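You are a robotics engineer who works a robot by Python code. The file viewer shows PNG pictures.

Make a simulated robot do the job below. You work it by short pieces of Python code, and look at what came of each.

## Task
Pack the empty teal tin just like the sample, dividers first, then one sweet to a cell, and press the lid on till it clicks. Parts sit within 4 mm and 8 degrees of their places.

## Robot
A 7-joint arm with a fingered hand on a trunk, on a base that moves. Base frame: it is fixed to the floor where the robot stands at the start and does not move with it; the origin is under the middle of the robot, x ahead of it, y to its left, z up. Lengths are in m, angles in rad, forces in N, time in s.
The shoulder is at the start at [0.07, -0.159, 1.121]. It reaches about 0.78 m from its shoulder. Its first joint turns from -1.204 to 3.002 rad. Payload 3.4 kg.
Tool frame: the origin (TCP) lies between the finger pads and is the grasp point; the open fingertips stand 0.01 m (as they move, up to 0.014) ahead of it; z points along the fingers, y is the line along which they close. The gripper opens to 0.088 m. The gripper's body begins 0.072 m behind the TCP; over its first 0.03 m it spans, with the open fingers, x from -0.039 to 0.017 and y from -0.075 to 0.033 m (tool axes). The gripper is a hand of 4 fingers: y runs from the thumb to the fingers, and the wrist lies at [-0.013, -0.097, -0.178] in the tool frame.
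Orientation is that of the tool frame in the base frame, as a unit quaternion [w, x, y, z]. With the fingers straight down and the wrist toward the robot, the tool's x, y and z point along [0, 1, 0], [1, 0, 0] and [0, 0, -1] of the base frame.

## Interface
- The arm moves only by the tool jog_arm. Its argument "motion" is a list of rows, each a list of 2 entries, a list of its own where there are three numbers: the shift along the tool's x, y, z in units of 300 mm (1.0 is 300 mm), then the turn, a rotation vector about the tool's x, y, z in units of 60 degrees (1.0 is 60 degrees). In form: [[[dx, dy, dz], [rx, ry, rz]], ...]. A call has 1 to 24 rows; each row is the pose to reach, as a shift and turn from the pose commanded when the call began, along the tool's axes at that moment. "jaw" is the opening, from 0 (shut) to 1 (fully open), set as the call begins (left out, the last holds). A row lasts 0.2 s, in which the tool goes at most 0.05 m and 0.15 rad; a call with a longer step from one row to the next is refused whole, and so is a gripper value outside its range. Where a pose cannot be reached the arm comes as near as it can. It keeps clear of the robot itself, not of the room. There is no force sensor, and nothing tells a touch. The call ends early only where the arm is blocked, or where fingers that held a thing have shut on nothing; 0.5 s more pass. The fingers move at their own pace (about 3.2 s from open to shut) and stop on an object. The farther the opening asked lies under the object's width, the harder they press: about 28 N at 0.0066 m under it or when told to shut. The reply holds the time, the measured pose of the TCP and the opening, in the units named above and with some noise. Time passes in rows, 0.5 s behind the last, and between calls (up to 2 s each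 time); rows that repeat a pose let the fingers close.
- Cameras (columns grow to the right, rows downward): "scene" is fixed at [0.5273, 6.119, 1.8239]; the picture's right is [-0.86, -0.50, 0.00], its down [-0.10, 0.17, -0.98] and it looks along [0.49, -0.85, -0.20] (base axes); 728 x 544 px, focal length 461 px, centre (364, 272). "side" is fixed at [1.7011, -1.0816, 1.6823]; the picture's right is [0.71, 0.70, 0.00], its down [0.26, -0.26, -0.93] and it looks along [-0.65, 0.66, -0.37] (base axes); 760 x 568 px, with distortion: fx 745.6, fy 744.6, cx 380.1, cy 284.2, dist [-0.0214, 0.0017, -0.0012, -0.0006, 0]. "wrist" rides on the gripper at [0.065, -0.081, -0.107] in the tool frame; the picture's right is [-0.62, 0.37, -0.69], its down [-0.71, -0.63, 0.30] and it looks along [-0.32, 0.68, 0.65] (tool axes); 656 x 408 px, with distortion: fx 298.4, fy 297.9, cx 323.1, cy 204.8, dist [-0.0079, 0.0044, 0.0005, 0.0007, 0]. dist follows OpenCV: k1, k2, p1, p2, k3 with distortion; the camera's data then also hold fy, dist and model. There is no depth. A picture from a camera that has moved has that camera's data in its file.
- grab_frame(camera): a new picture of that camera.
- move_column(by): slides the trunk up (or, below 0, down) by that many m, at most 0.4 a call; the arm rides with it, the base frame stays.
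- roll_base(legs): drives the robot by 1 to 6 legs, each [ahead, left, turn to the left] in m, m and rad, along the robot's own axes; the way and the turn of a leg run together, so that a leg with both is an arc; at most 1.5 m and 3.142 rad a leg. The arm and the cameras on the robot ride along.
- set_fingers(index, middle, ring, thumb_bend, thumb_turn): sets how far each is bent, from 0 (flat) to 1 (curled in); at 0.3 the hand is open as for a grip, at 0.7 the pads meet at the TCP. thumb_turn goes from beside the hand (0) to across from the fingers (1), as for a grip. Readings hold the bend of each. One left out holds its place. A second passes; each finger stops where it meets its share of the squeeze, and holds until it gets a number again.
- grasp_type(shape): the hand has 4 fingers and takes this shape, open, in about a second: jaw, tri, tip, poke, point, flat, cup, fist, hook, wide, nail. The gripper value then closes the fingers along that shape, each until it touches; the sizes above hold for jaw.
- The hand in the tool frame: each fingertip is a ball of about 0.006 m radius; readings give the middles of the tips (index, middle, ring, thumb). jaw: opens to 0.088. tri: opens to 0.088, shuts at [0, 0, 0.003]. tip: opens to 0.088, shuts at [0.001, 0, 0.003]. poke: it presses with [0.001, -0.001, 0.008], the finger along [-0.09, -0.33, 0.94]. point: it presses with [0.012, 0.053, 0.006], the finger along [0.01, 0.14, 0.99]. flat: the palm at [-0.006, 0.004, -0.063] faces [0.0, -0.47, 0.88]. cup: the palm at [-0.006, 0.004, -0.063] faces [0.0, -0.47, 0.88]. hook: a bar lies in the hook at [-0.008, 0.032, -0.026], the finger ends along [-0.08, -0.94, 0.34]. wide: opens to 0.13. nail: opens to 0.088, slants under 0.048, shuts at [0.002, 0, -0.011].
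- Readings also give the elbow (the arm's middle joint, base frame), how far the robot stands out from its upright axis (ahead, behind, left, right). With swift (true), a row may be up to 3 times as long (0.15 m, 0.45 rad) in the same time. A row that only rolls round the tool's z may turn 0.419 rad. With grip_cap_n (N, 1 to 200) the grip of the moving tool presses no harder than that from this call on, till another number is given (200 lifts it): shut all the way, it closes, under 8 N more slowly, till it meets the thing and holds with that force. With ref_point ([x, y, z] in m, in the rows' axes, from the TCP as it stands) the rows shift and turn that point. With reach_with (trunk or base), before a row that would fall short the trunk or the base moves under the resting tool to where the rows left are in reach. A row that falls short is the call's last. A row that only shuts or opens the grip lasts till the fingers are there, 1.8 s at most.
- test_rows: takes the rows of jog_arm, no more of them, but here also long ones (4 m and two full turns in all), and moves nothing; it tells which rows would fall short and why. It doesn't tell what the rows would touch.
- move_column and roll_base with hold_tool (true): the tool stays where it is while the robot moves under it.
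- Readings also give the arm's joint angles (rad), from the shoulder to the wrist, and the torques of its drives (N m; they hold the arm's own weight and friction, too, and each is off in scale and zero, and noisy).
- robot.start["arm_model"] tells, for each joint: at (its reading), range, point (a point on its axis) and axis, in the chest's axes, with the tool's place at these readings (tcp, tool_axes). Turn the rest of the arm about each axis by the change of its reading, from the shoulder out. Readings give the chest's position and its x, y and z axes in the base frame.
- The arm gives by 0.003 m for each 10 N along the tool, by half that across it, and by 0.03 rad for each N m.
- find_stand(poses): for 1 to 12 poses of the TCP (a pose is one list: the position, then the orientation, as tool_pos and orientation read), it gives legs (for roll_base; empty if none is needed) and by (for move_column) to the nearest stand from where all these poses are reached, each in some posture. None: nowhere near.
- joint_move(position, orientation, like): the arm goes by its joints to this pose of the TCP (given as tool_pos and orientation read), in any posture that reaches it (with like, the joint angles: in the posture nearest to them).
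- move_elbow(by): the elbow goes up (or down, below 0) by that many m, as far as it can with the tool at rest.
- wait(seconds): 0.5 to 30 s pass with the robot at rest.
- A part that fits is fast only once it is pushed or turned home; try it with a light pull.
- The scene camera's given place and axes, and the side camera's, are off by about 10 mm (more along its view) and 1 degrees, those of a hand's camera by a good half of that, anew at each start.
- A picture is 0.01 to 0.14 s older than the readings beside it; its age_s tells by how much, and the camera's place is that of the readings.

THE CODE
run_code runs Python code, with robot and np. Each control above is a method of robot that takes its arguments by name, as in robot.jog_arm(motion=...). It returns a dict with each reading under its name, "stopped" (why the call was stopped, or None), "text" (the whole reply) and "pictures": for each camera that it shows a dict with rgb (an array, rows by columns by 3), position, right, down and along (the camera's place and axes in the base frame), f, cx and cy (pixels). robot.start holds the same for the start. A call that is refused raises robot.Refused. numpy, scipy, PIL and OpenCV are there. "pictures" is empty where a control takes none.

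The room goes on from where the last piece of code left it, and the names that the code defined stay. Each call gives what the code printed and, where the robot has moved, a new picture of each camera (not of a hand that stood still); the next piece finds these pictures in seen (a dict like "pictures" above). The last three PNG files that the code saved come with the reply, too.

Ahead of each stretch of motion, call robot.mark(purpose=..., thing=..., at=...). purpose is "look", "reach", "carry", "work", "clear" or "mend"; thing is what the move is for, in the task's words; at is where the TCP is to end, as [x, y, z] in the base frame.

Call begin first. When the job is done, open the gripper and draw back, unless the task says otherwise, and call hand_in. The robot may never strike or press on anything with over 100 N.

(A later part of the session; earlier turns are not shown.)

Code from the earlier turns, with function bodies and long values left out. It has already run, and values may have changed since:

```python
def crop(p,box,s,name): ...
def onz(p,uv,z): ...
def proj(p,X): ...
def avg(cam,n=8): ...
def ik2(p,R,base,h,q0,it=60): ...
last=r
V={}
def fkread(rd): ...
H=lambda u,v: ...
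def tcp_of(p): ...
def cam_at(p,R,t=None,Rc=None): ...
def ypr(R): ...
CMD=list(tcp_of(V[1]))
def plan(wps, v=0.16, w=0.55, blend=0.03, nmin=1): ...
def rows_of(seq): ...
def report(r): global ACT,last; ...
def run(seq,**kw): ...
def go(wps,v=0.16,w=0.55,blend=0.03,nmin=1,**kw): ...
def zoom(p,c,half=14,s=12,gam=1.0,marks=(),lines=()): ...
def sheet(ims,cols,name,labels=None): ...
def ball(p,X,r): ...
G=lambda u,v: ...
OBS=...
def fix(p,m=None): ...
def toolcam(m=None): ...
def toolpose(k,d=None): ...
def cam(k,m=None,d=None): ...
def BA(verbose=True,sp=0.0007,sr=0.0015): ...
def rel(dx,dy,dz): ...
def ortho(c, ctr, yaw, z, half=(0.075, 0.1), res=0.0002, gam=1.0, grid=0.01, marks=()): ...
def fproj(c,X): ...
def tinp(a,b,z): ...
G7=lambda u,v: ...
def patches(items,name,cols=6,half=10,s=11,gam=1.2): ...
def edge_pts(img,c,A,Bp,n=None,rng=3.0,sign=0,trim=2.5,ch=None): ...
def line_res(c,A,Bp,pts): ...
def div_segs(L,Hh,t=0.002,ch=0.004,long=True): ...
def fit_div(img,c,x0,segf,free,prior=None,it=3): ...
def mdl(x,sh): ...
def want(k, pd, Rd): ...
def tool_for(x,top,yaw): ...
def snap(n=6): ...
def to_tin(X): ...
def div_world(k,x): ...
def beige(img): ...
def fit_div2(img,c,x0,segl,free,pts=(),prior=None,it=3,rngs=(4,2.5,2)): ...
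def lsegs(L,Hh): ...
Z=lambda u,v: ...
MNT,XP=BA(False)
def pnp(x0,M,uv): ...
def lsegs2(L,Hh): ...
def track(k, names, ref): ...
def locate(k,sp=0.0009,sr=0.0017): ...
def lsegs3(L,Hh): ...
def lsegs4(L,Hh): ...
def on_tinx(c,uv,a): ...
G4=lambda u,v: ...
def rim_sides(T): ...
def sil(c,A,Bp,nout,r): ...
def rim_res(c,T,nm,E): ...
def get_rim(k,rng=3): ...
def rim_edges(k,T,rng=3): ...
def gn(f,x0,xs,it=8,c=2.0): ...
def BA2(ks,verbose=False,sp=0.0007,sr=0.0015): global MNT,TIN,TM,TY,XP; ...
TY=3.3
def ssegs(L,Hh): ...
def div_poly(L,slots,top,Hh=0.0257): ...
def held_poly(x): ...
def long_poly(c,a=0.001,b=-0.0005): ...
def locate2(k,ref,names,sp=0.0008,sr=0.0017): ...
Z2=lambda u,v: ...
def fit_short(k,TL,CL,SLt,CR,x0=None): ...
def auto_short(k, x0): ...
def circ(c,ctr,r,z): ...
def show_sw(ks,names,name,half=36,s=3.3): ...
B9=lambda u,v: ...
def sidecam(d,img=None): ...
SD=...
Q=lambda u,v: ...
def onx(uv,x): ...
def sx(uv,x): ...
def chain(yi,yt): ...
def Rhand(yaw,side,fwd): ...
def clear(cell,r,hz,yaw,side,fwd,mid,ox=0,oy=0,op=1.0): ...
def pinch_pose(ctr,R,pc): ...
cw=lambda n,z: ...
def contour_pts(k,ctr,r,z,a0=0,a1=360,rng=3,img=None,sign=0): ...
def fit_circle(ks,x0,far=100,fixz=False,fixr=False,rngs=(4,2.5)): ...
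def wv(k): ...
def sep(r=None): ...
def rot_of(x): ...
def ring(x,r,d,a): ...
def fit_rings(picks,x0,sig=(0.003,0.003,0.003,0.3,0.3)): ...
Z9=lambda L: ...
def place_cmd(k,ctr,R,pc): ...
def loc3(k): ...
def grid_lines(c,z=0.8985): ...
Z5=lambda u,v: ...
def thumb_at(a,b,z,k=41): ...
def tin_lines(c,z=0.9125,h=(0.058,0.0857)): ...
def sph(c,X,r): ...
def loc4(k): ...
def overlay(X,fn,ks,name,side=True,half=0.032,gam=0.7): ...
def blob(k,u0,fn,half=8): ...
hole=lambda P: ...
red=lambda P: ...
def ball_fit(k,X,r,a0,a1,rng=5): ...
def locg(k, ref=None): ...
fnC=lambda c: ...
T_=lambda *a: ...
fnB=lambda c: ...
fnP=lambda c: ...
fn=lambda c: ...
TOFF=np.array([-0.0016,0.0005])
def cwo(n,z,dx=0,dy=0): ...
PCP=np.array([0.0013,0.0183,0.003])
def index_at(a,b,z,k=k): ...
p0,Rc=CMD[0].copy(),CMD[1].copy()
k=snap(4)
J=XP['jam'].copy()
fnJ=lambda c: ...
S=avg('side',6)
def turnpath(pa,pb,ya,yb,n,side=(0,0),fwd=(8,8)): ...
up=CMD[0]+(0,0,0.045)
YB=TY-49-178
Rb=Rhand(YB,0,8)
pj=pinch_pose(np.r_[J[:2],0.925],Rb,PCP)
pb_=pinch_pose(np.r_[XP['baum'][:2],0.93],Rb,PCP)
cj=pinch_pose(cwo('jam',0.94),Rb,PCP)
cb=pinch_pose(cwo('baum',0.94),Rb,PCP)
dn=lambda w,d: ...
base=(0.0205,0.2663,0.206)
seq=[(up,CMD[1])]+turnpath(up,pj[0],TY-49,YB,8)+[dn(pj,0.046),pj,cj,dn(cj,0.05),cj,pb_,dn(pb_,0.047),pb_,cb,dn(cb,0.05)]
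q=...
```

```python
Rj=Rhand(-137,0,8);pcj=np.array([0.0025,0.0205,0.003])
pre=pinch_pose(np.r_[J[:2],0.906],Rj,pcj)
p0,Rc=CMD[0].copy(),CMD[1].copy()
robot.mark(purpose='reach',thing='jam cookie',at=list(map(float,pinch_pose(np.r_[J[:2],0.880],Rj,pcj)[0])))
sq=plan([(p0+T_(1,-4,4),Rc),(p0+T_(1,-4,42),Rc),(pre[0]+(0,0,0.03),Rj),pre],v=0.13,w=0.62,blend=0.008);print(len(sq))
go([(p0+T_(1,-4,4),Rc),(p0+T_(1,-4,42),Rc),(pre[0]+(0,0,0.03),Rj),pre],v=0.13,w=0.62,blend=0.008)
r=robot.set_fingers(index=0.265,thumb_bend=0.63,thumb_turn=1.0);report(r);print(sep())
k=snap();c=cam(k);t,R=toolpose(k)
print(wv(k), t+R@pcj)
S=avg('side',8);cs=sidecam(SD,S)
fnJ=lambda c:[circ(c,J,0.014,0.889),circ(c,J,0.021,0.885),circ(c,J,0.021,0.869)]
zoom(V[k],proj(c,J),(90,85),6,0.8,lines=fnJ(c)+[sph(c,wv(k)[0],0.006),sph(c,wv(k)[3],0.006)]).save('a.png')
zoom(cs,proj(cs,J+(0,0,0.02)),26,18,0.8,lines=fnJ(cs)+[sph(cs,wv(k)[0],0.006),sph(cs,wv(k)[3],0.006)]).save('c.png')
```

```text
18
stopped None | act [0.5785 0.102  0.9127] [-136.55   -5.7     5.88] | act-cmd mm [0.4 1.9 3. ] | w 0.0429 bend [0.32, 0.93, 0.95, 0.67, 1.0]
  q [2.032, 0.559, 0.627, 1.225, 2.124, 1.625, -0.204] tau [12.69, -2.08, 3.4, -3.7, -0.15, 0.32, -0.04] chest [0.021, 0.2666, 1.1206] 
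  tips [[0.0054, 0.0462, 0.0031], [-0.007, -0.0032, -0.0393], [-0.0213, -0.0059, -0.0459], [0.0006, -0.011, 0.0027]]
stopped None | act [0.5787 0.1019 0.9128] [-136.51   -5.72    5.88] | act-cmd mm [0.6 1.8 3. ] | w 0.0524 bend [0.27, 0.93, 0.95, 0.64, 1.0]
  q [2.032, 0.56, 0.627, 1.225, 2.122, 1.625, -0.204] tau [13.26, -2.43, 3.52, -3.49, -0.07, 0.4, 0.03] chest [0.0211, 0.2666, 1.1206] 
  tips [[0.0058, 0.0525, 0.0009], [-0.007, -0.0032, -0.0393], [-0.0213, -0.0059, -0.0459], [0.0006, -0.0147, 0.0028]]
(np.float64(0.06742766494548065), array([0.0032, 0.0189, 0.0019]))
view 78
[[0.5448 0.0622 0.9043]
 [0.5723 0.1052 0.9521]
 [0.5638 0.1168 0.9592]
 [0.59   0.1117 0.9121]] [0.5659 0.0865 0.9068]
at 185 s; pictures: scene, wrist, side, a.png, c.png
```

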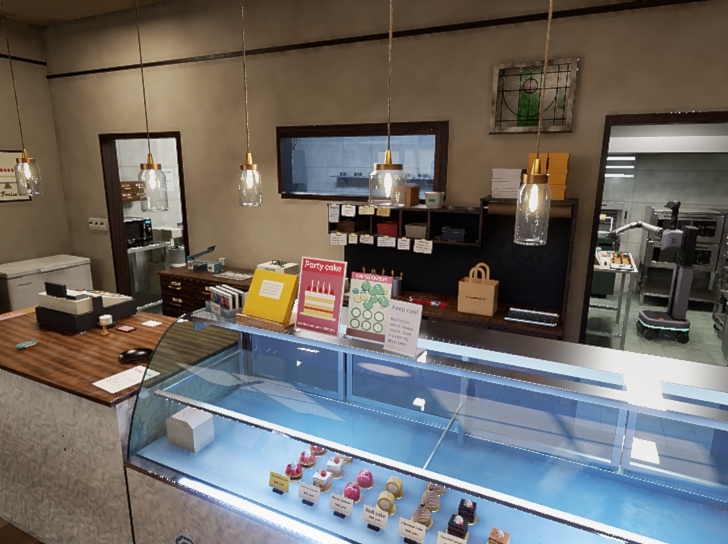

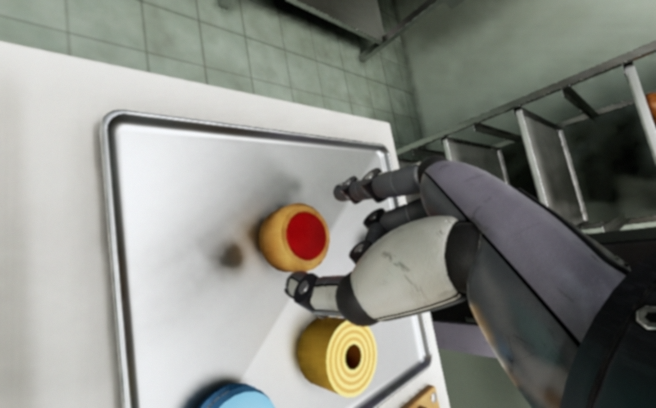

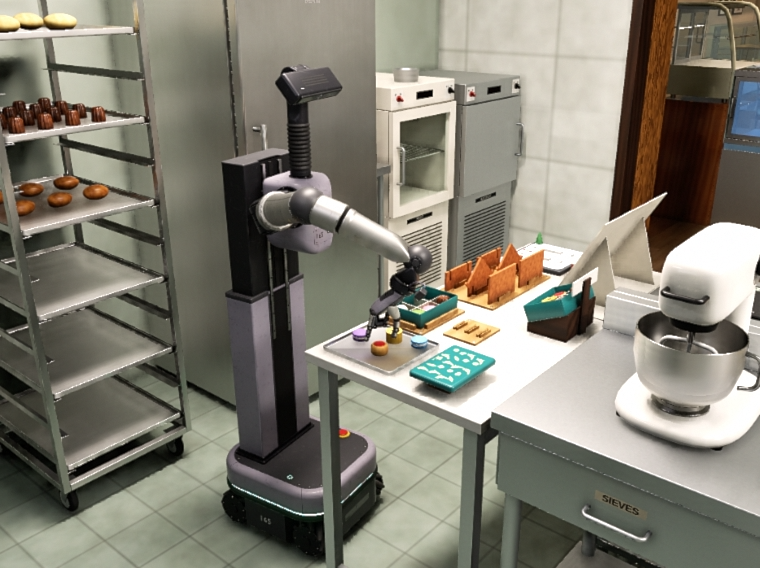

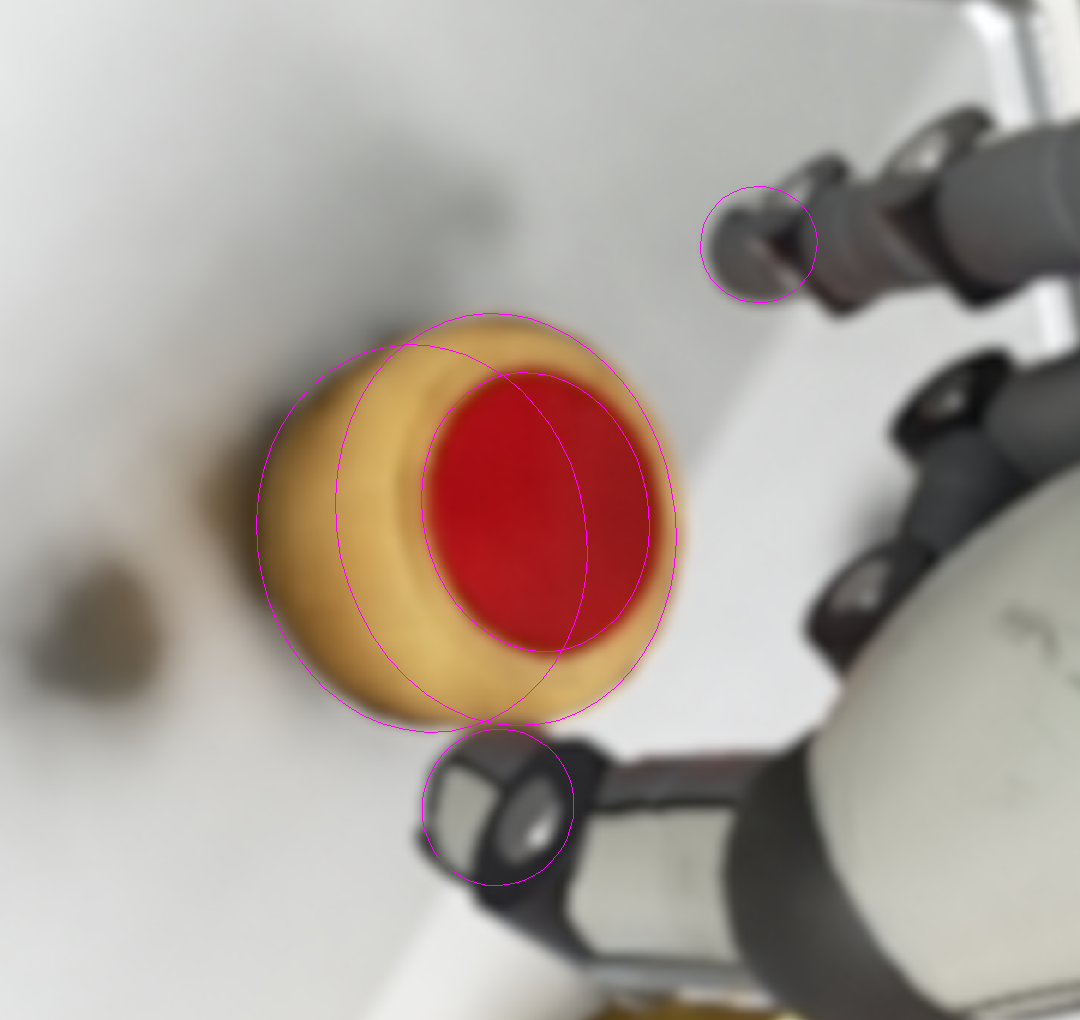

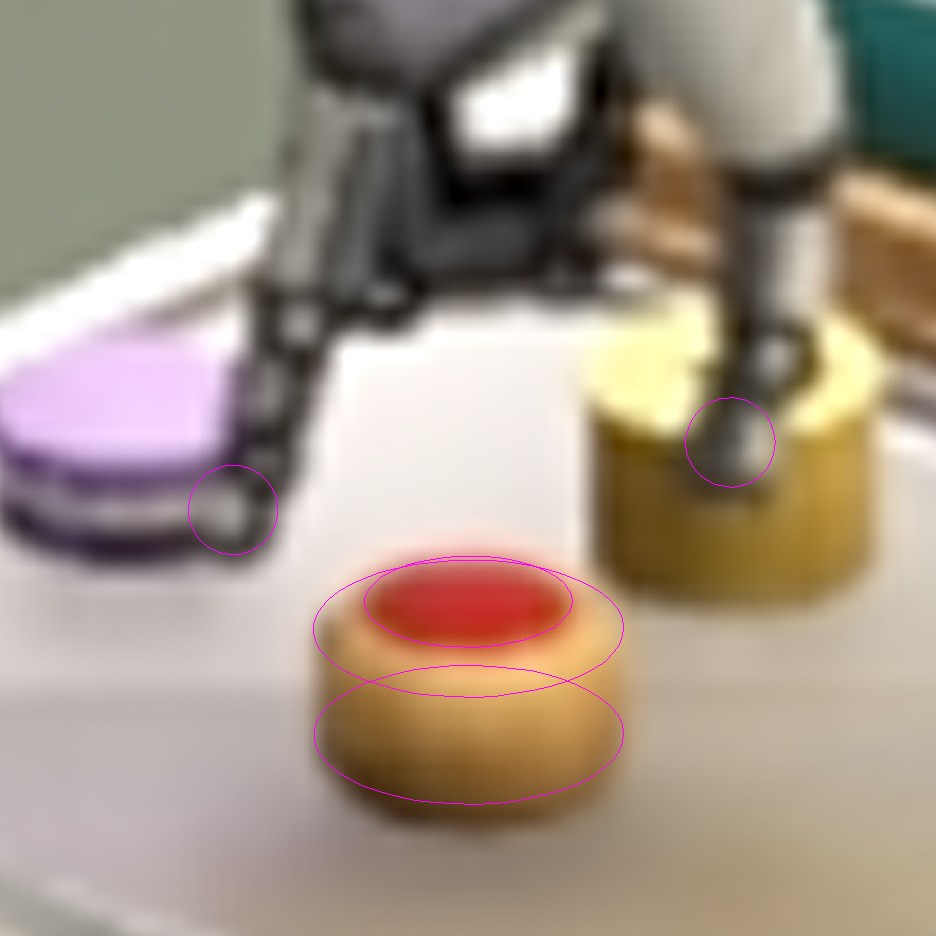

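```python
go([(CMD[0]+(-0.0012,-0.0005,-0.0265),CMD[1])],v=0.05)
k0=snap(3);t,R=toolpose(k0);print(t+R@pcj)
r=robot.set_fingers(index=0.395,thumb_bend=0.68,thumb_turn=1.0);report(r);print(sep())
if sep()[0]>0.0545:
    r=robot.set_fingers(index=0.395,thumb_turn=1.0);report(r);print(sep())
k=snap();c=cam(k)
print(wv(k))
S=avg('side',6);cs=sidecam(SD,S)
sheet([zoom(V[kk],(325,226),(65,65),6,0.8,lines=fnJ(cam(kk))) for kk in (k0,k)],2,'a.png')
zoom(cs,proj(cs,J+(0,0,0.01)),24,18,0.8,lines=fnJ(cs)+[sph(cs,wv(k)[0],0.006),sph(cs,wv(k)[3],0.006)]).save('c.png')
```

```text
stopped None | act [0.5786 0.1009 0.8856] [-136.47   -5.79    5.73] | act-cmd mm [1.7 1.3 2.4] | w 0.0537 bend [0.26, 0.93, 0.95, 0.45, 1.0]
  q [1.977, 0.555, 0.623, 1.216, 2.112, 1.576, -0.197] tau [12.79, -2.52, 3.43, -3.75, -0.07, 0.32, 0.0] chest [0.0212, 0.2666, 1.1206] 
  tips [[0.0054, 0.0541, 0.0007], [-0.007, -0.0032, -0.0393], [-0.0213, -0.0059, -0.0459], [0.0006, -0.0147, 0.0028]]
view 79
[0.5659 0.0854 0.8797]
stopped None | act [0.5788 0.1009 0.8857] [-136.48   -5.81    5.75] | act-cmd mm [1.8 1.3 2.5] | w 0.0438 bend [0.28, 0.93, 0.95, 0.69, 1.0]
  q [1.977, 0.555, 0.623, 1.216, 2.112, 1.576, -0.197] tau [13.24, -1.92, 3.43, -3.37, -0.06, 0.42, 0.02] chest [0.0211, 0.2667, 1.1206] 
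  tips [[0.0062, 0.0525, 0.0011], [-0.007, -0.0032, -0.0393], [-0.0213, -0.0059, -0.0459], [0.0001, -0.0071, 0.0019]]
(np.float64(0.05991669216503862), array([0.0032, 0.0227, 0.0015]))
stopped None | act [0.5787 0.1009 0.8857] [-136.48   -5.8     5.74] | act-cmd mm [1.7 1.3 2.5] | w 0.045 bend [0.28, 0.93, 0.95, 0.68, 1.0]
  q [1.977, 0.555, 0.623, 1.216, 2.112, 1.576, -0.197] tau [13.24, -2.22, 3.38, -3.45, -0.07, 0.39, 0.03] chest [0.0211, 0.2666, 1.1206] 
  tips [[0.0062, 0.0525, 0.0011], [-0.007, -0.0032, -0.0393], [-0.0213, -0.0059, -0.0459], [0.0, -0.0083, 0.002]]
(np.float64(0.06112192732563331), array([0.0031, 0.0221, 0.0016]))
view 80
[[0.5451 0.0609 0.8771]
 [0.5722 0.1043 0.9251]
 [0.5637 0.1158 0.932 ]
 [0.5848 0.1067 0.8849]]
at 188 s; pictures: scene, wrist, side, a.png, c.png
```

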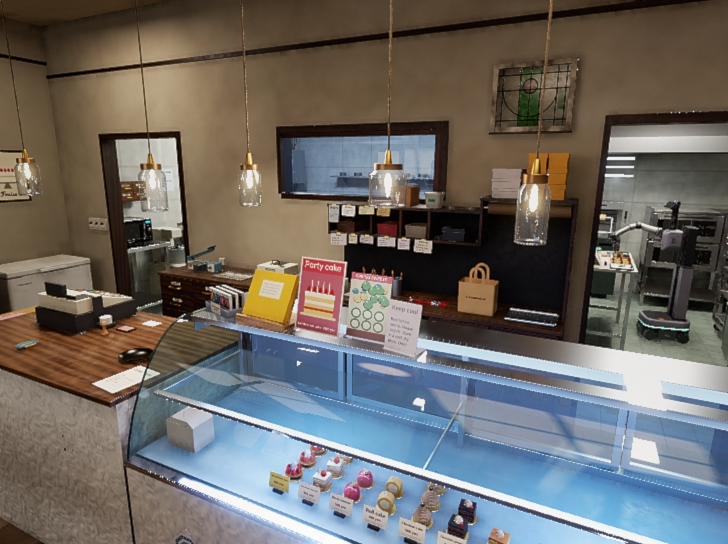

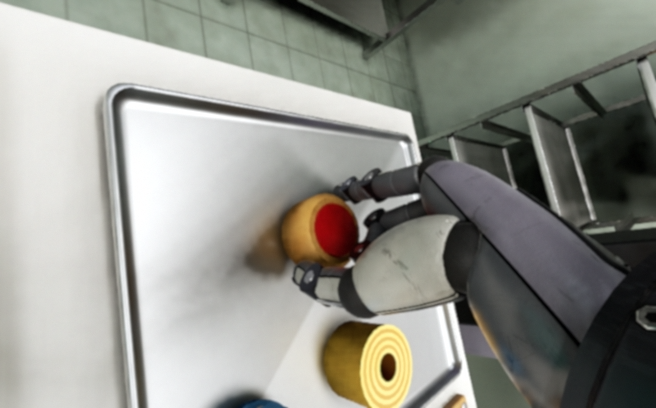

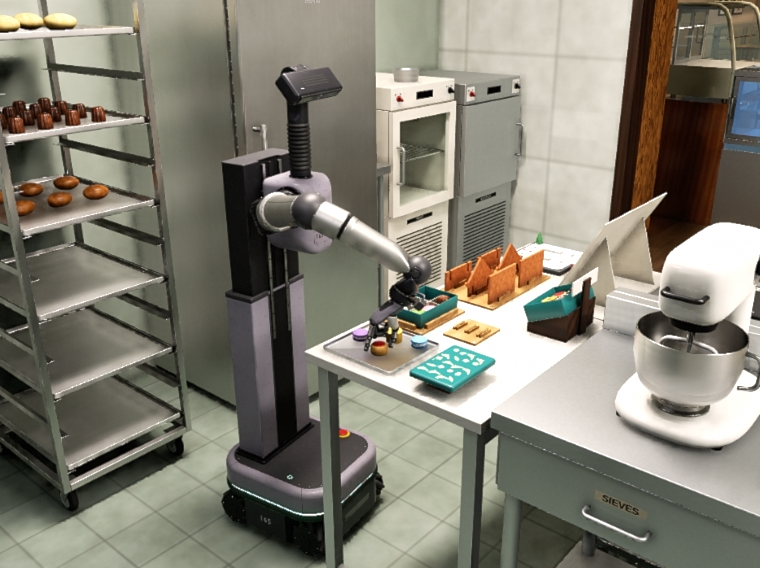

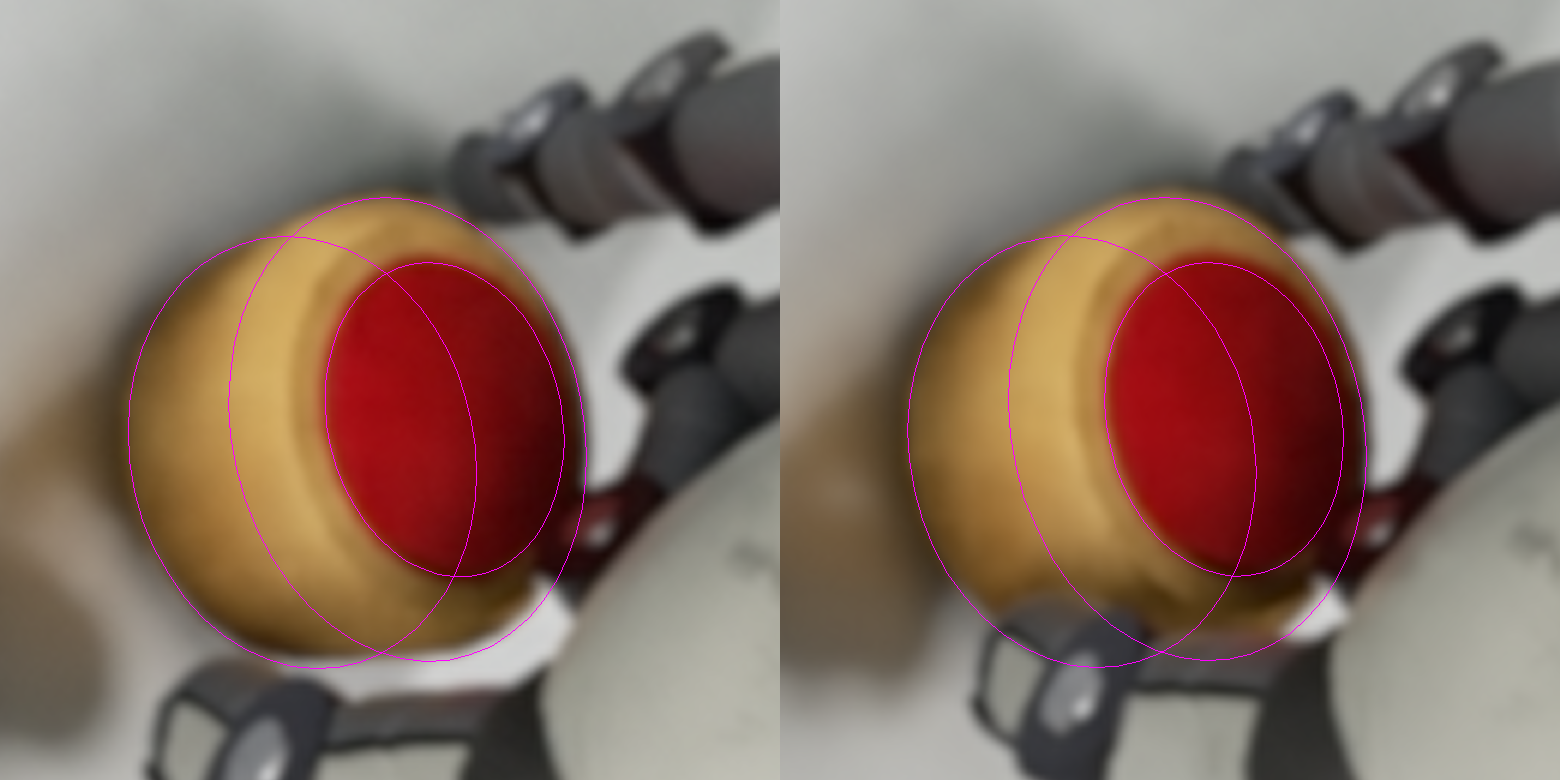

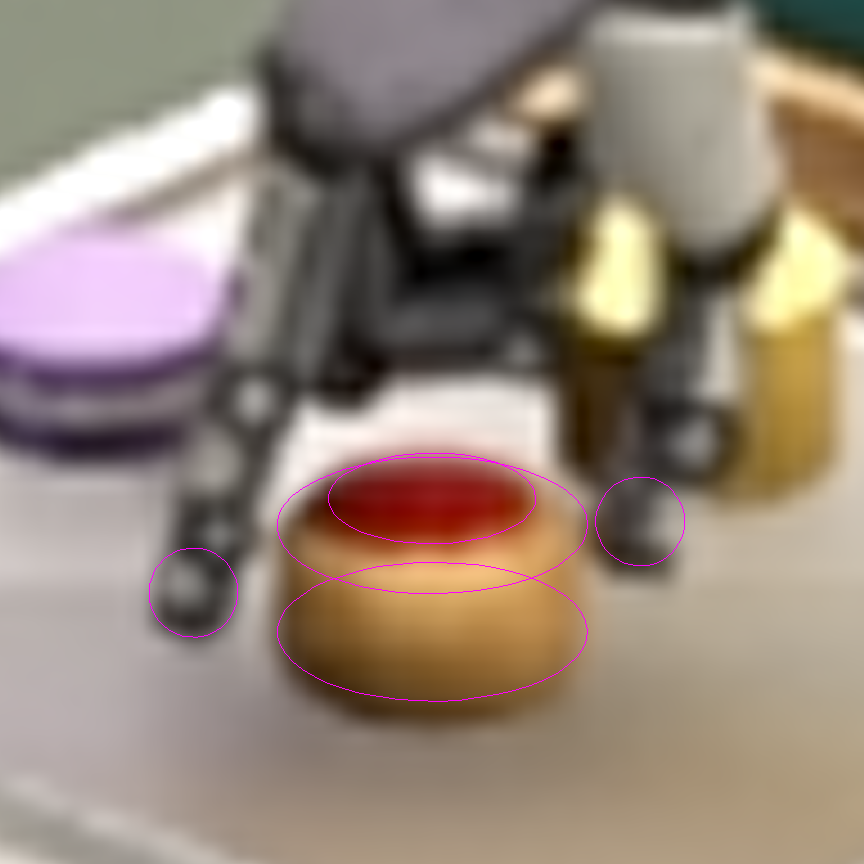

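```python
r=run([(CMD[0].copy(),CMD[1])],grip_cap_n=14);print(sep())
if sep()[0]>0.0535:
    r=robot.set_fingers(index=0.385,thumb_turn=1.0);report(r);print(sep())
k=snap();c=cam(k)
S=avg('side',6);cs=sidecam(SD,S)
sheet([zoom(V[kk],(325,226),(65,65),6,0.8,lines=fnJ(cam(kk))) for kk in (k0,k)],2,'a.png')
zoom(cs,proj(cs,J+(0,0,0.01)),24,18,0.8,lines=fnJ(cs)+[sph(cs,wv(k)[0],0.006),sph(cs,wv(k)[3],0.006)]).save('c.png')
```

```text
stopped None | act [0.5787 0.1009 0.8857] [-136.48   -5.8     5.74] | act-cmd mm [1.7 1.3 2.5] | w 0.045 bend [0.28, 0.93, 0.95, 0.68, 1.0]
  q [1.977, 0.555, 0.623, 1.216, 2.112, 1.576, -0.197] tau [13.24, -2.18, 3.43, -3.39, -0.06, 0.39, 0.04] chest [0.0211, 0.2666, 1.1206] 
  tips [[0.0062, 0.0525, 0.0011], [-0.007, -0.0032, -0.0393], [-0.0213, -0.0059, -0.0459], [0.0, -0.0083, 0.002]]
(np.float64(0.06112192732563331), array([0.0031, 0.0221, 0.0016]))
stopped None | act [0.5787 0.1009 0.8857] [-136.48   -5.8     5.74] | act-cmd mm [1.7 1.3 2.5] | w 0.045 bend [0.28, 0.93, 0.95, 0.68, 1.0]
  q [1.977, 0.555, 0.623, 1.216, 2.112, 1.576, -0.197] tau [13.28, -2.14, 3.45, -3.36, -0.06, 0.4, 0.04] chest [0.0211, 0.2666, 1.1206] 
  tips [[0.0062, 0.0525, 0.0011], [-0.007, -0.0032, -0.0393], [-0.0213, -0.0059, -0.0459], [0.0, -0.0083, 0.002]]
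(np.float64(0.06112192732563331), array([0.0031, 0.0221, 0.0016]))
view 81
at 189 s; pictures: scene, wrist, side, a.png, c.png
```

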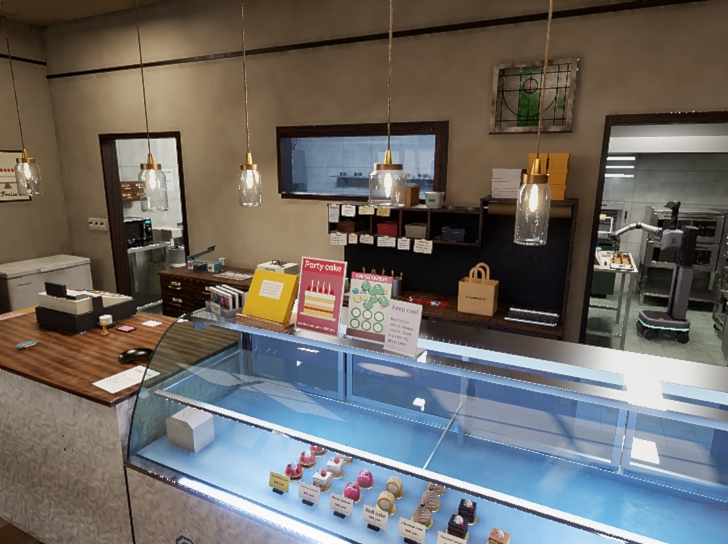

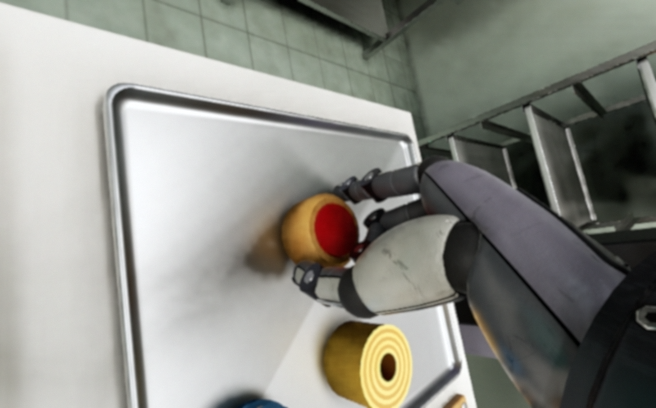

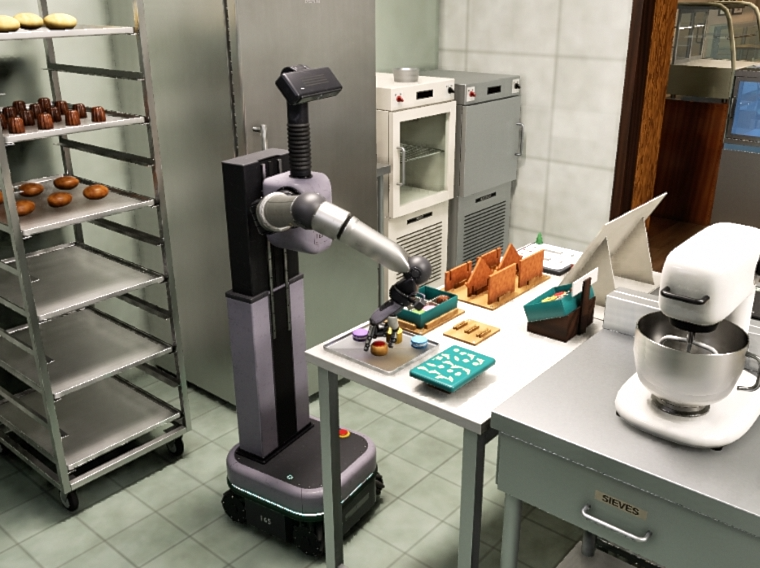

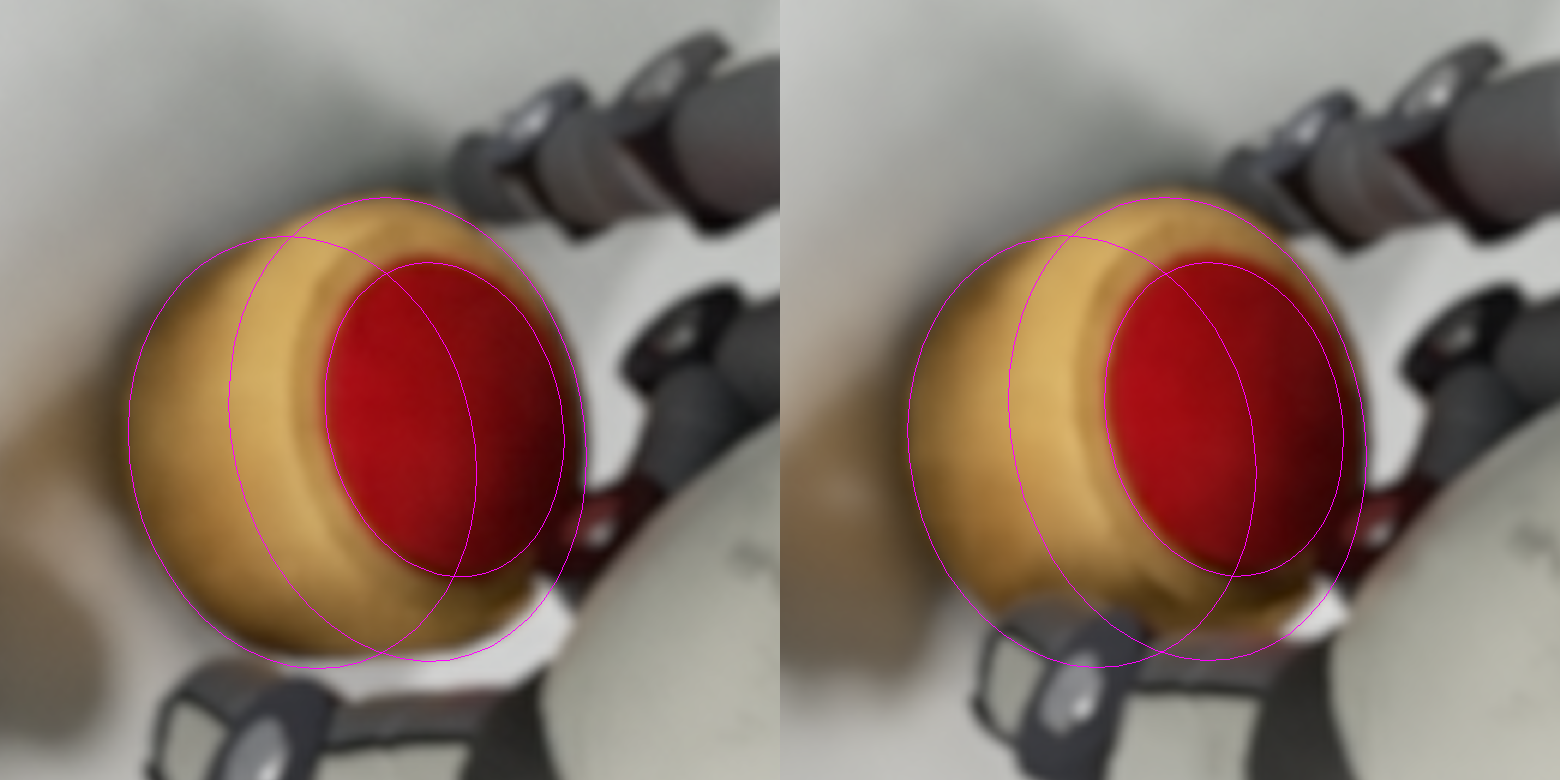

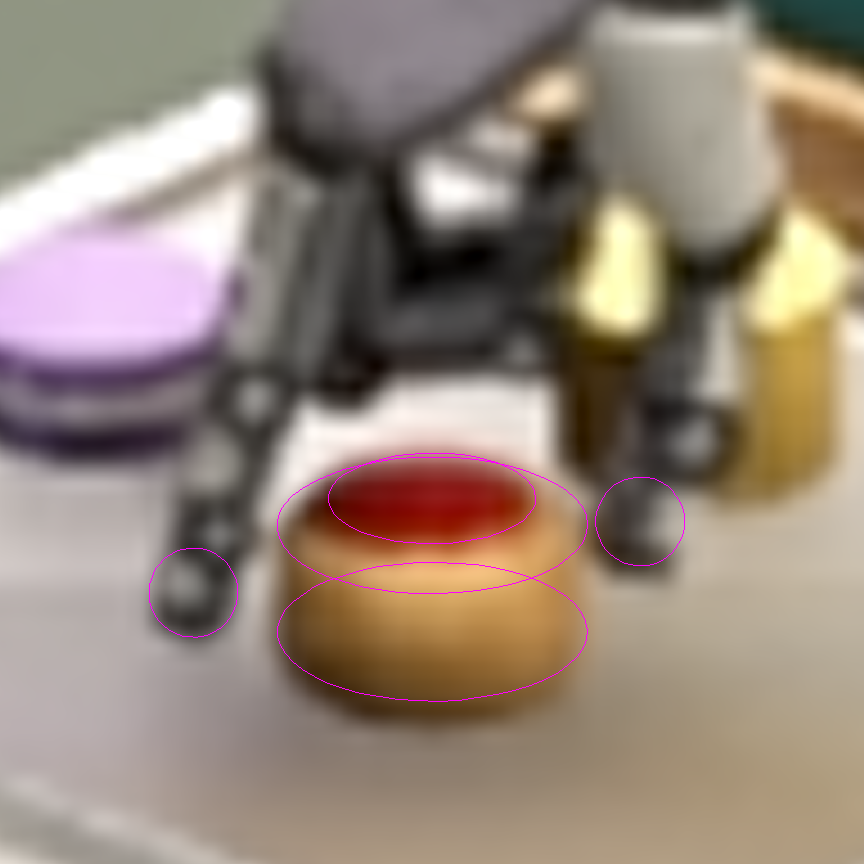

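```python
r=robot.set_fingers(index=0.41);report(r);print(sep());print(r['text'][:200])
k=snap(4);c=cam(k)
S=avg('side',6);cs=sidecam(SD,S)
zoom(cs,proj(cs,J+(0,0,0.01)),24,18,0.8,lines=fnJ(cs)+[sph(cs,wv(k)[0],0.006),sph(cs,wv(k)[3],0.006)]).save('c.png')
```

```text
stopped None | act [0.5788 0.1009 0.8856] [-136.48   -5.81    5.75] | act-cmd mm [1.8 1.3 2.4] | w 0.0354 bend [0.38, 0.93, 0.95, 0.67, 1.0]
  q [1.977, 0.555, 0.623, 1.216, 2.112, 1.576, -0.197] tau [13.21, -2.16, 3.52, -3.48, -0.07, 0.4, 0.03] chest [0.0212, 0.2666, 1.1206] 
  tips [[0.0048, 0.0411, 0.0028], [-0.007, -0.0032, -0.0393], [-0.0213, -0.0059, -0.0459], [-0.0003, -0.0093, 0.0026]]
(np.float64(0.05065777334230158), array([0.0022, 0.0159, 0.0027]))
t: 190.5
tool_pos: [0.578, 0.1001, 0.8842]
orientation: [-0.066, 0.916, -0.396, 0.026]
gripper_width: 0.0354
shape: fingers
bend: [0.38, 0.93, 0.95, 0.67, 1.0]
fingertips: [[0.0048, 0.0411, 0.0028], [
view 82
at 191 s; pictures: scene, wrist, side, c.png
```

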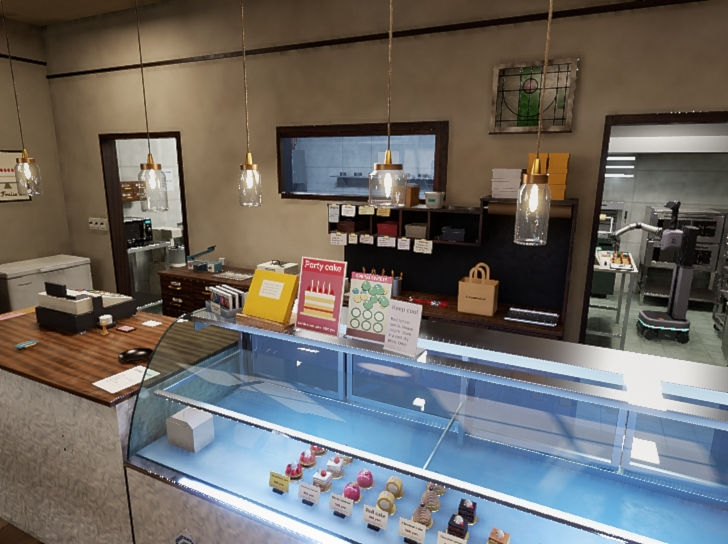

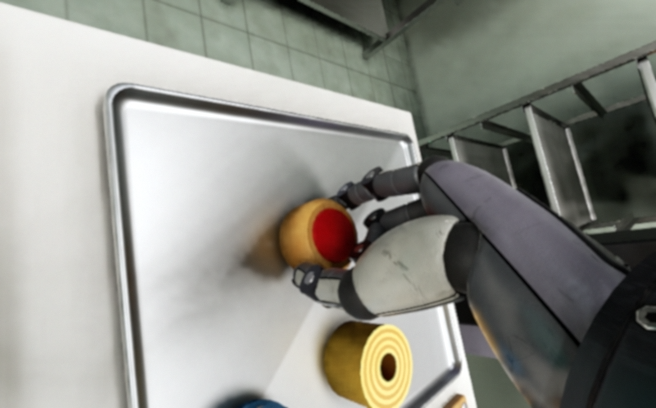

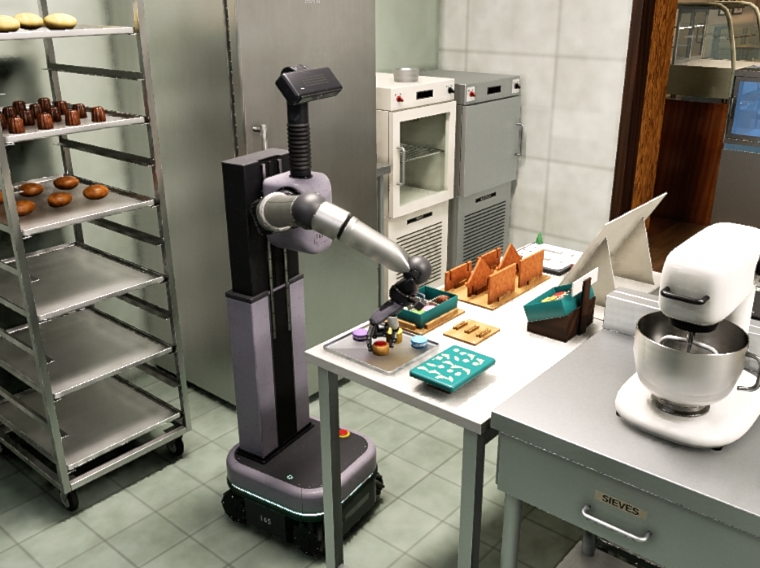

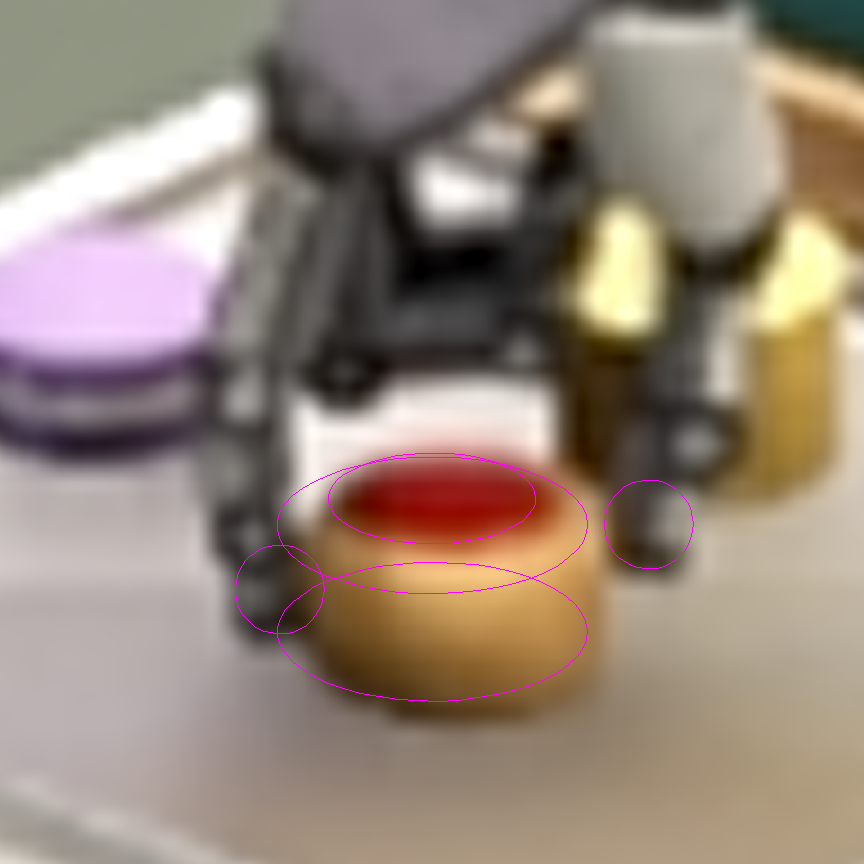

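```python
c=cam(82);t,R=toolpose(82)
def redc(k): return blob(k,np.array([335,233]),lambda P:P[...,1]<0.42*P[...,0],34)
u0,u1=redc(79),redc(82);print(u0,u1,proj(cam(79),J))
Xj=onz(c,(proj(c,J)+(u1-u0)+np.array([1.0,-0.8]))[None],J[2])[0];Xj[2]=0.880
PCJ=R.T@(Xj-t);print(PCJ,sep()[1])
YB=TY-230.5;Rb=Rhand(YB,0,8)
a=pinch_pose(cwo('jam',0.946),Rb,PCJ);b=pinch_pose(cwo('jam',0.926),Rb,PCJ)
robot.mark(purpose='carry',thing='jam cookie',at=list(map(float,pinch_pose(cwo('jam',0.892),Rb,PCJ)[0])))
p0=CMD[0].copy()
seq=[(p0+(0,0,0.001),CMD[1]),(p0+(0,0,0.005),CMD[1])]
CMD[0]=seq[-1][0].copy()
seq+=plan([(p0+(0,0,0.045),CMD[1]),(p0+(-0.02,0.05,0.068),Rhand(-152,0,8)),a,b],v=0.13,w=0.6,blend=0.012);CMD[0]=p0
print(len(seq));tt=robot.test_rows(motion=rows_of(seq[:24]))['text'];print(tt)
if tt.startswith('every'):
    run(seq,grip_cap_n=11);print(sep())
k=snap();c=cam(k);t,R=toolpose(k)
print(redc(k))
print((to_tin(wv(k))-np.r_[TOFF,0])*1e3,(to_tin(t+R@PCJ)-np.r_[TOFF,0])*1e3)
crop(V[k],(0,0,656,408),2,'a.png')
ortho(c,tinp(*TOFF,0)[:2],TY,0.8985,half=(0.07,0.1),res=0.00015,gam=0.7).save('b.png')
ortho(c,tinp(*TOFF,0)[:2],TY,0.9125,half=(0.07,0.1),res=0.00015,gam=0.7).save('c.png')
```

```text
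[336.3122 232.0072] [334.1359 235.9234] [335.0241 230.542 ]
[0.0009 0.0184 0.003 ] [0.0022 0.0159 0.0027]
20
every row is in reach
fingertips at the last pose, as now bent (base frame): [[0.448, 0.394, 0.921], [0.483, 0.374, 0.969], [0.494, 0.382, 0.976], [0.485, 0.361, 0.929]]
stopped None | act [0.4785 0.3664 0.9315] [132.41  -5.62  -5.71] | act-cmd mm [-0.4  0.5  2. ] | w 0.0341 bend [0.37, 0.93, 0.95, 0.68, 1.0]
  q [1.951, 0.429, 1.025, 1.499, 2.492, 1.101, 1.726] tau [12.54, -0.05, 4.99, -2.36, 0.31, -0.04, -0.02] chest [0.021, 0.267, 1.1206] 
  tips [[0.006, 0.0432, 0.0028], [-0.007, -0.0032, -0.0393], [-0.0213, -0.0059, -0.0459], [0.0009, -0.0065, 0.0012]]
(np.float64(0.04998659820391862), array([0.0034, 0.0184, 0.002 ]))
view 83
[335.5511 233.2994]
[[-47.6858  69.9281 922.6676]
 [-12.3716  47.0619 970.8798]
 [ -0.2354  54.7638 977.8609]
 [-12.6715  35.2881 931.1956]] [-28.1218  54.1505 925.9357]
at 195 s; pictures: scene, wrist, side, a.png, b.png, c.png
```

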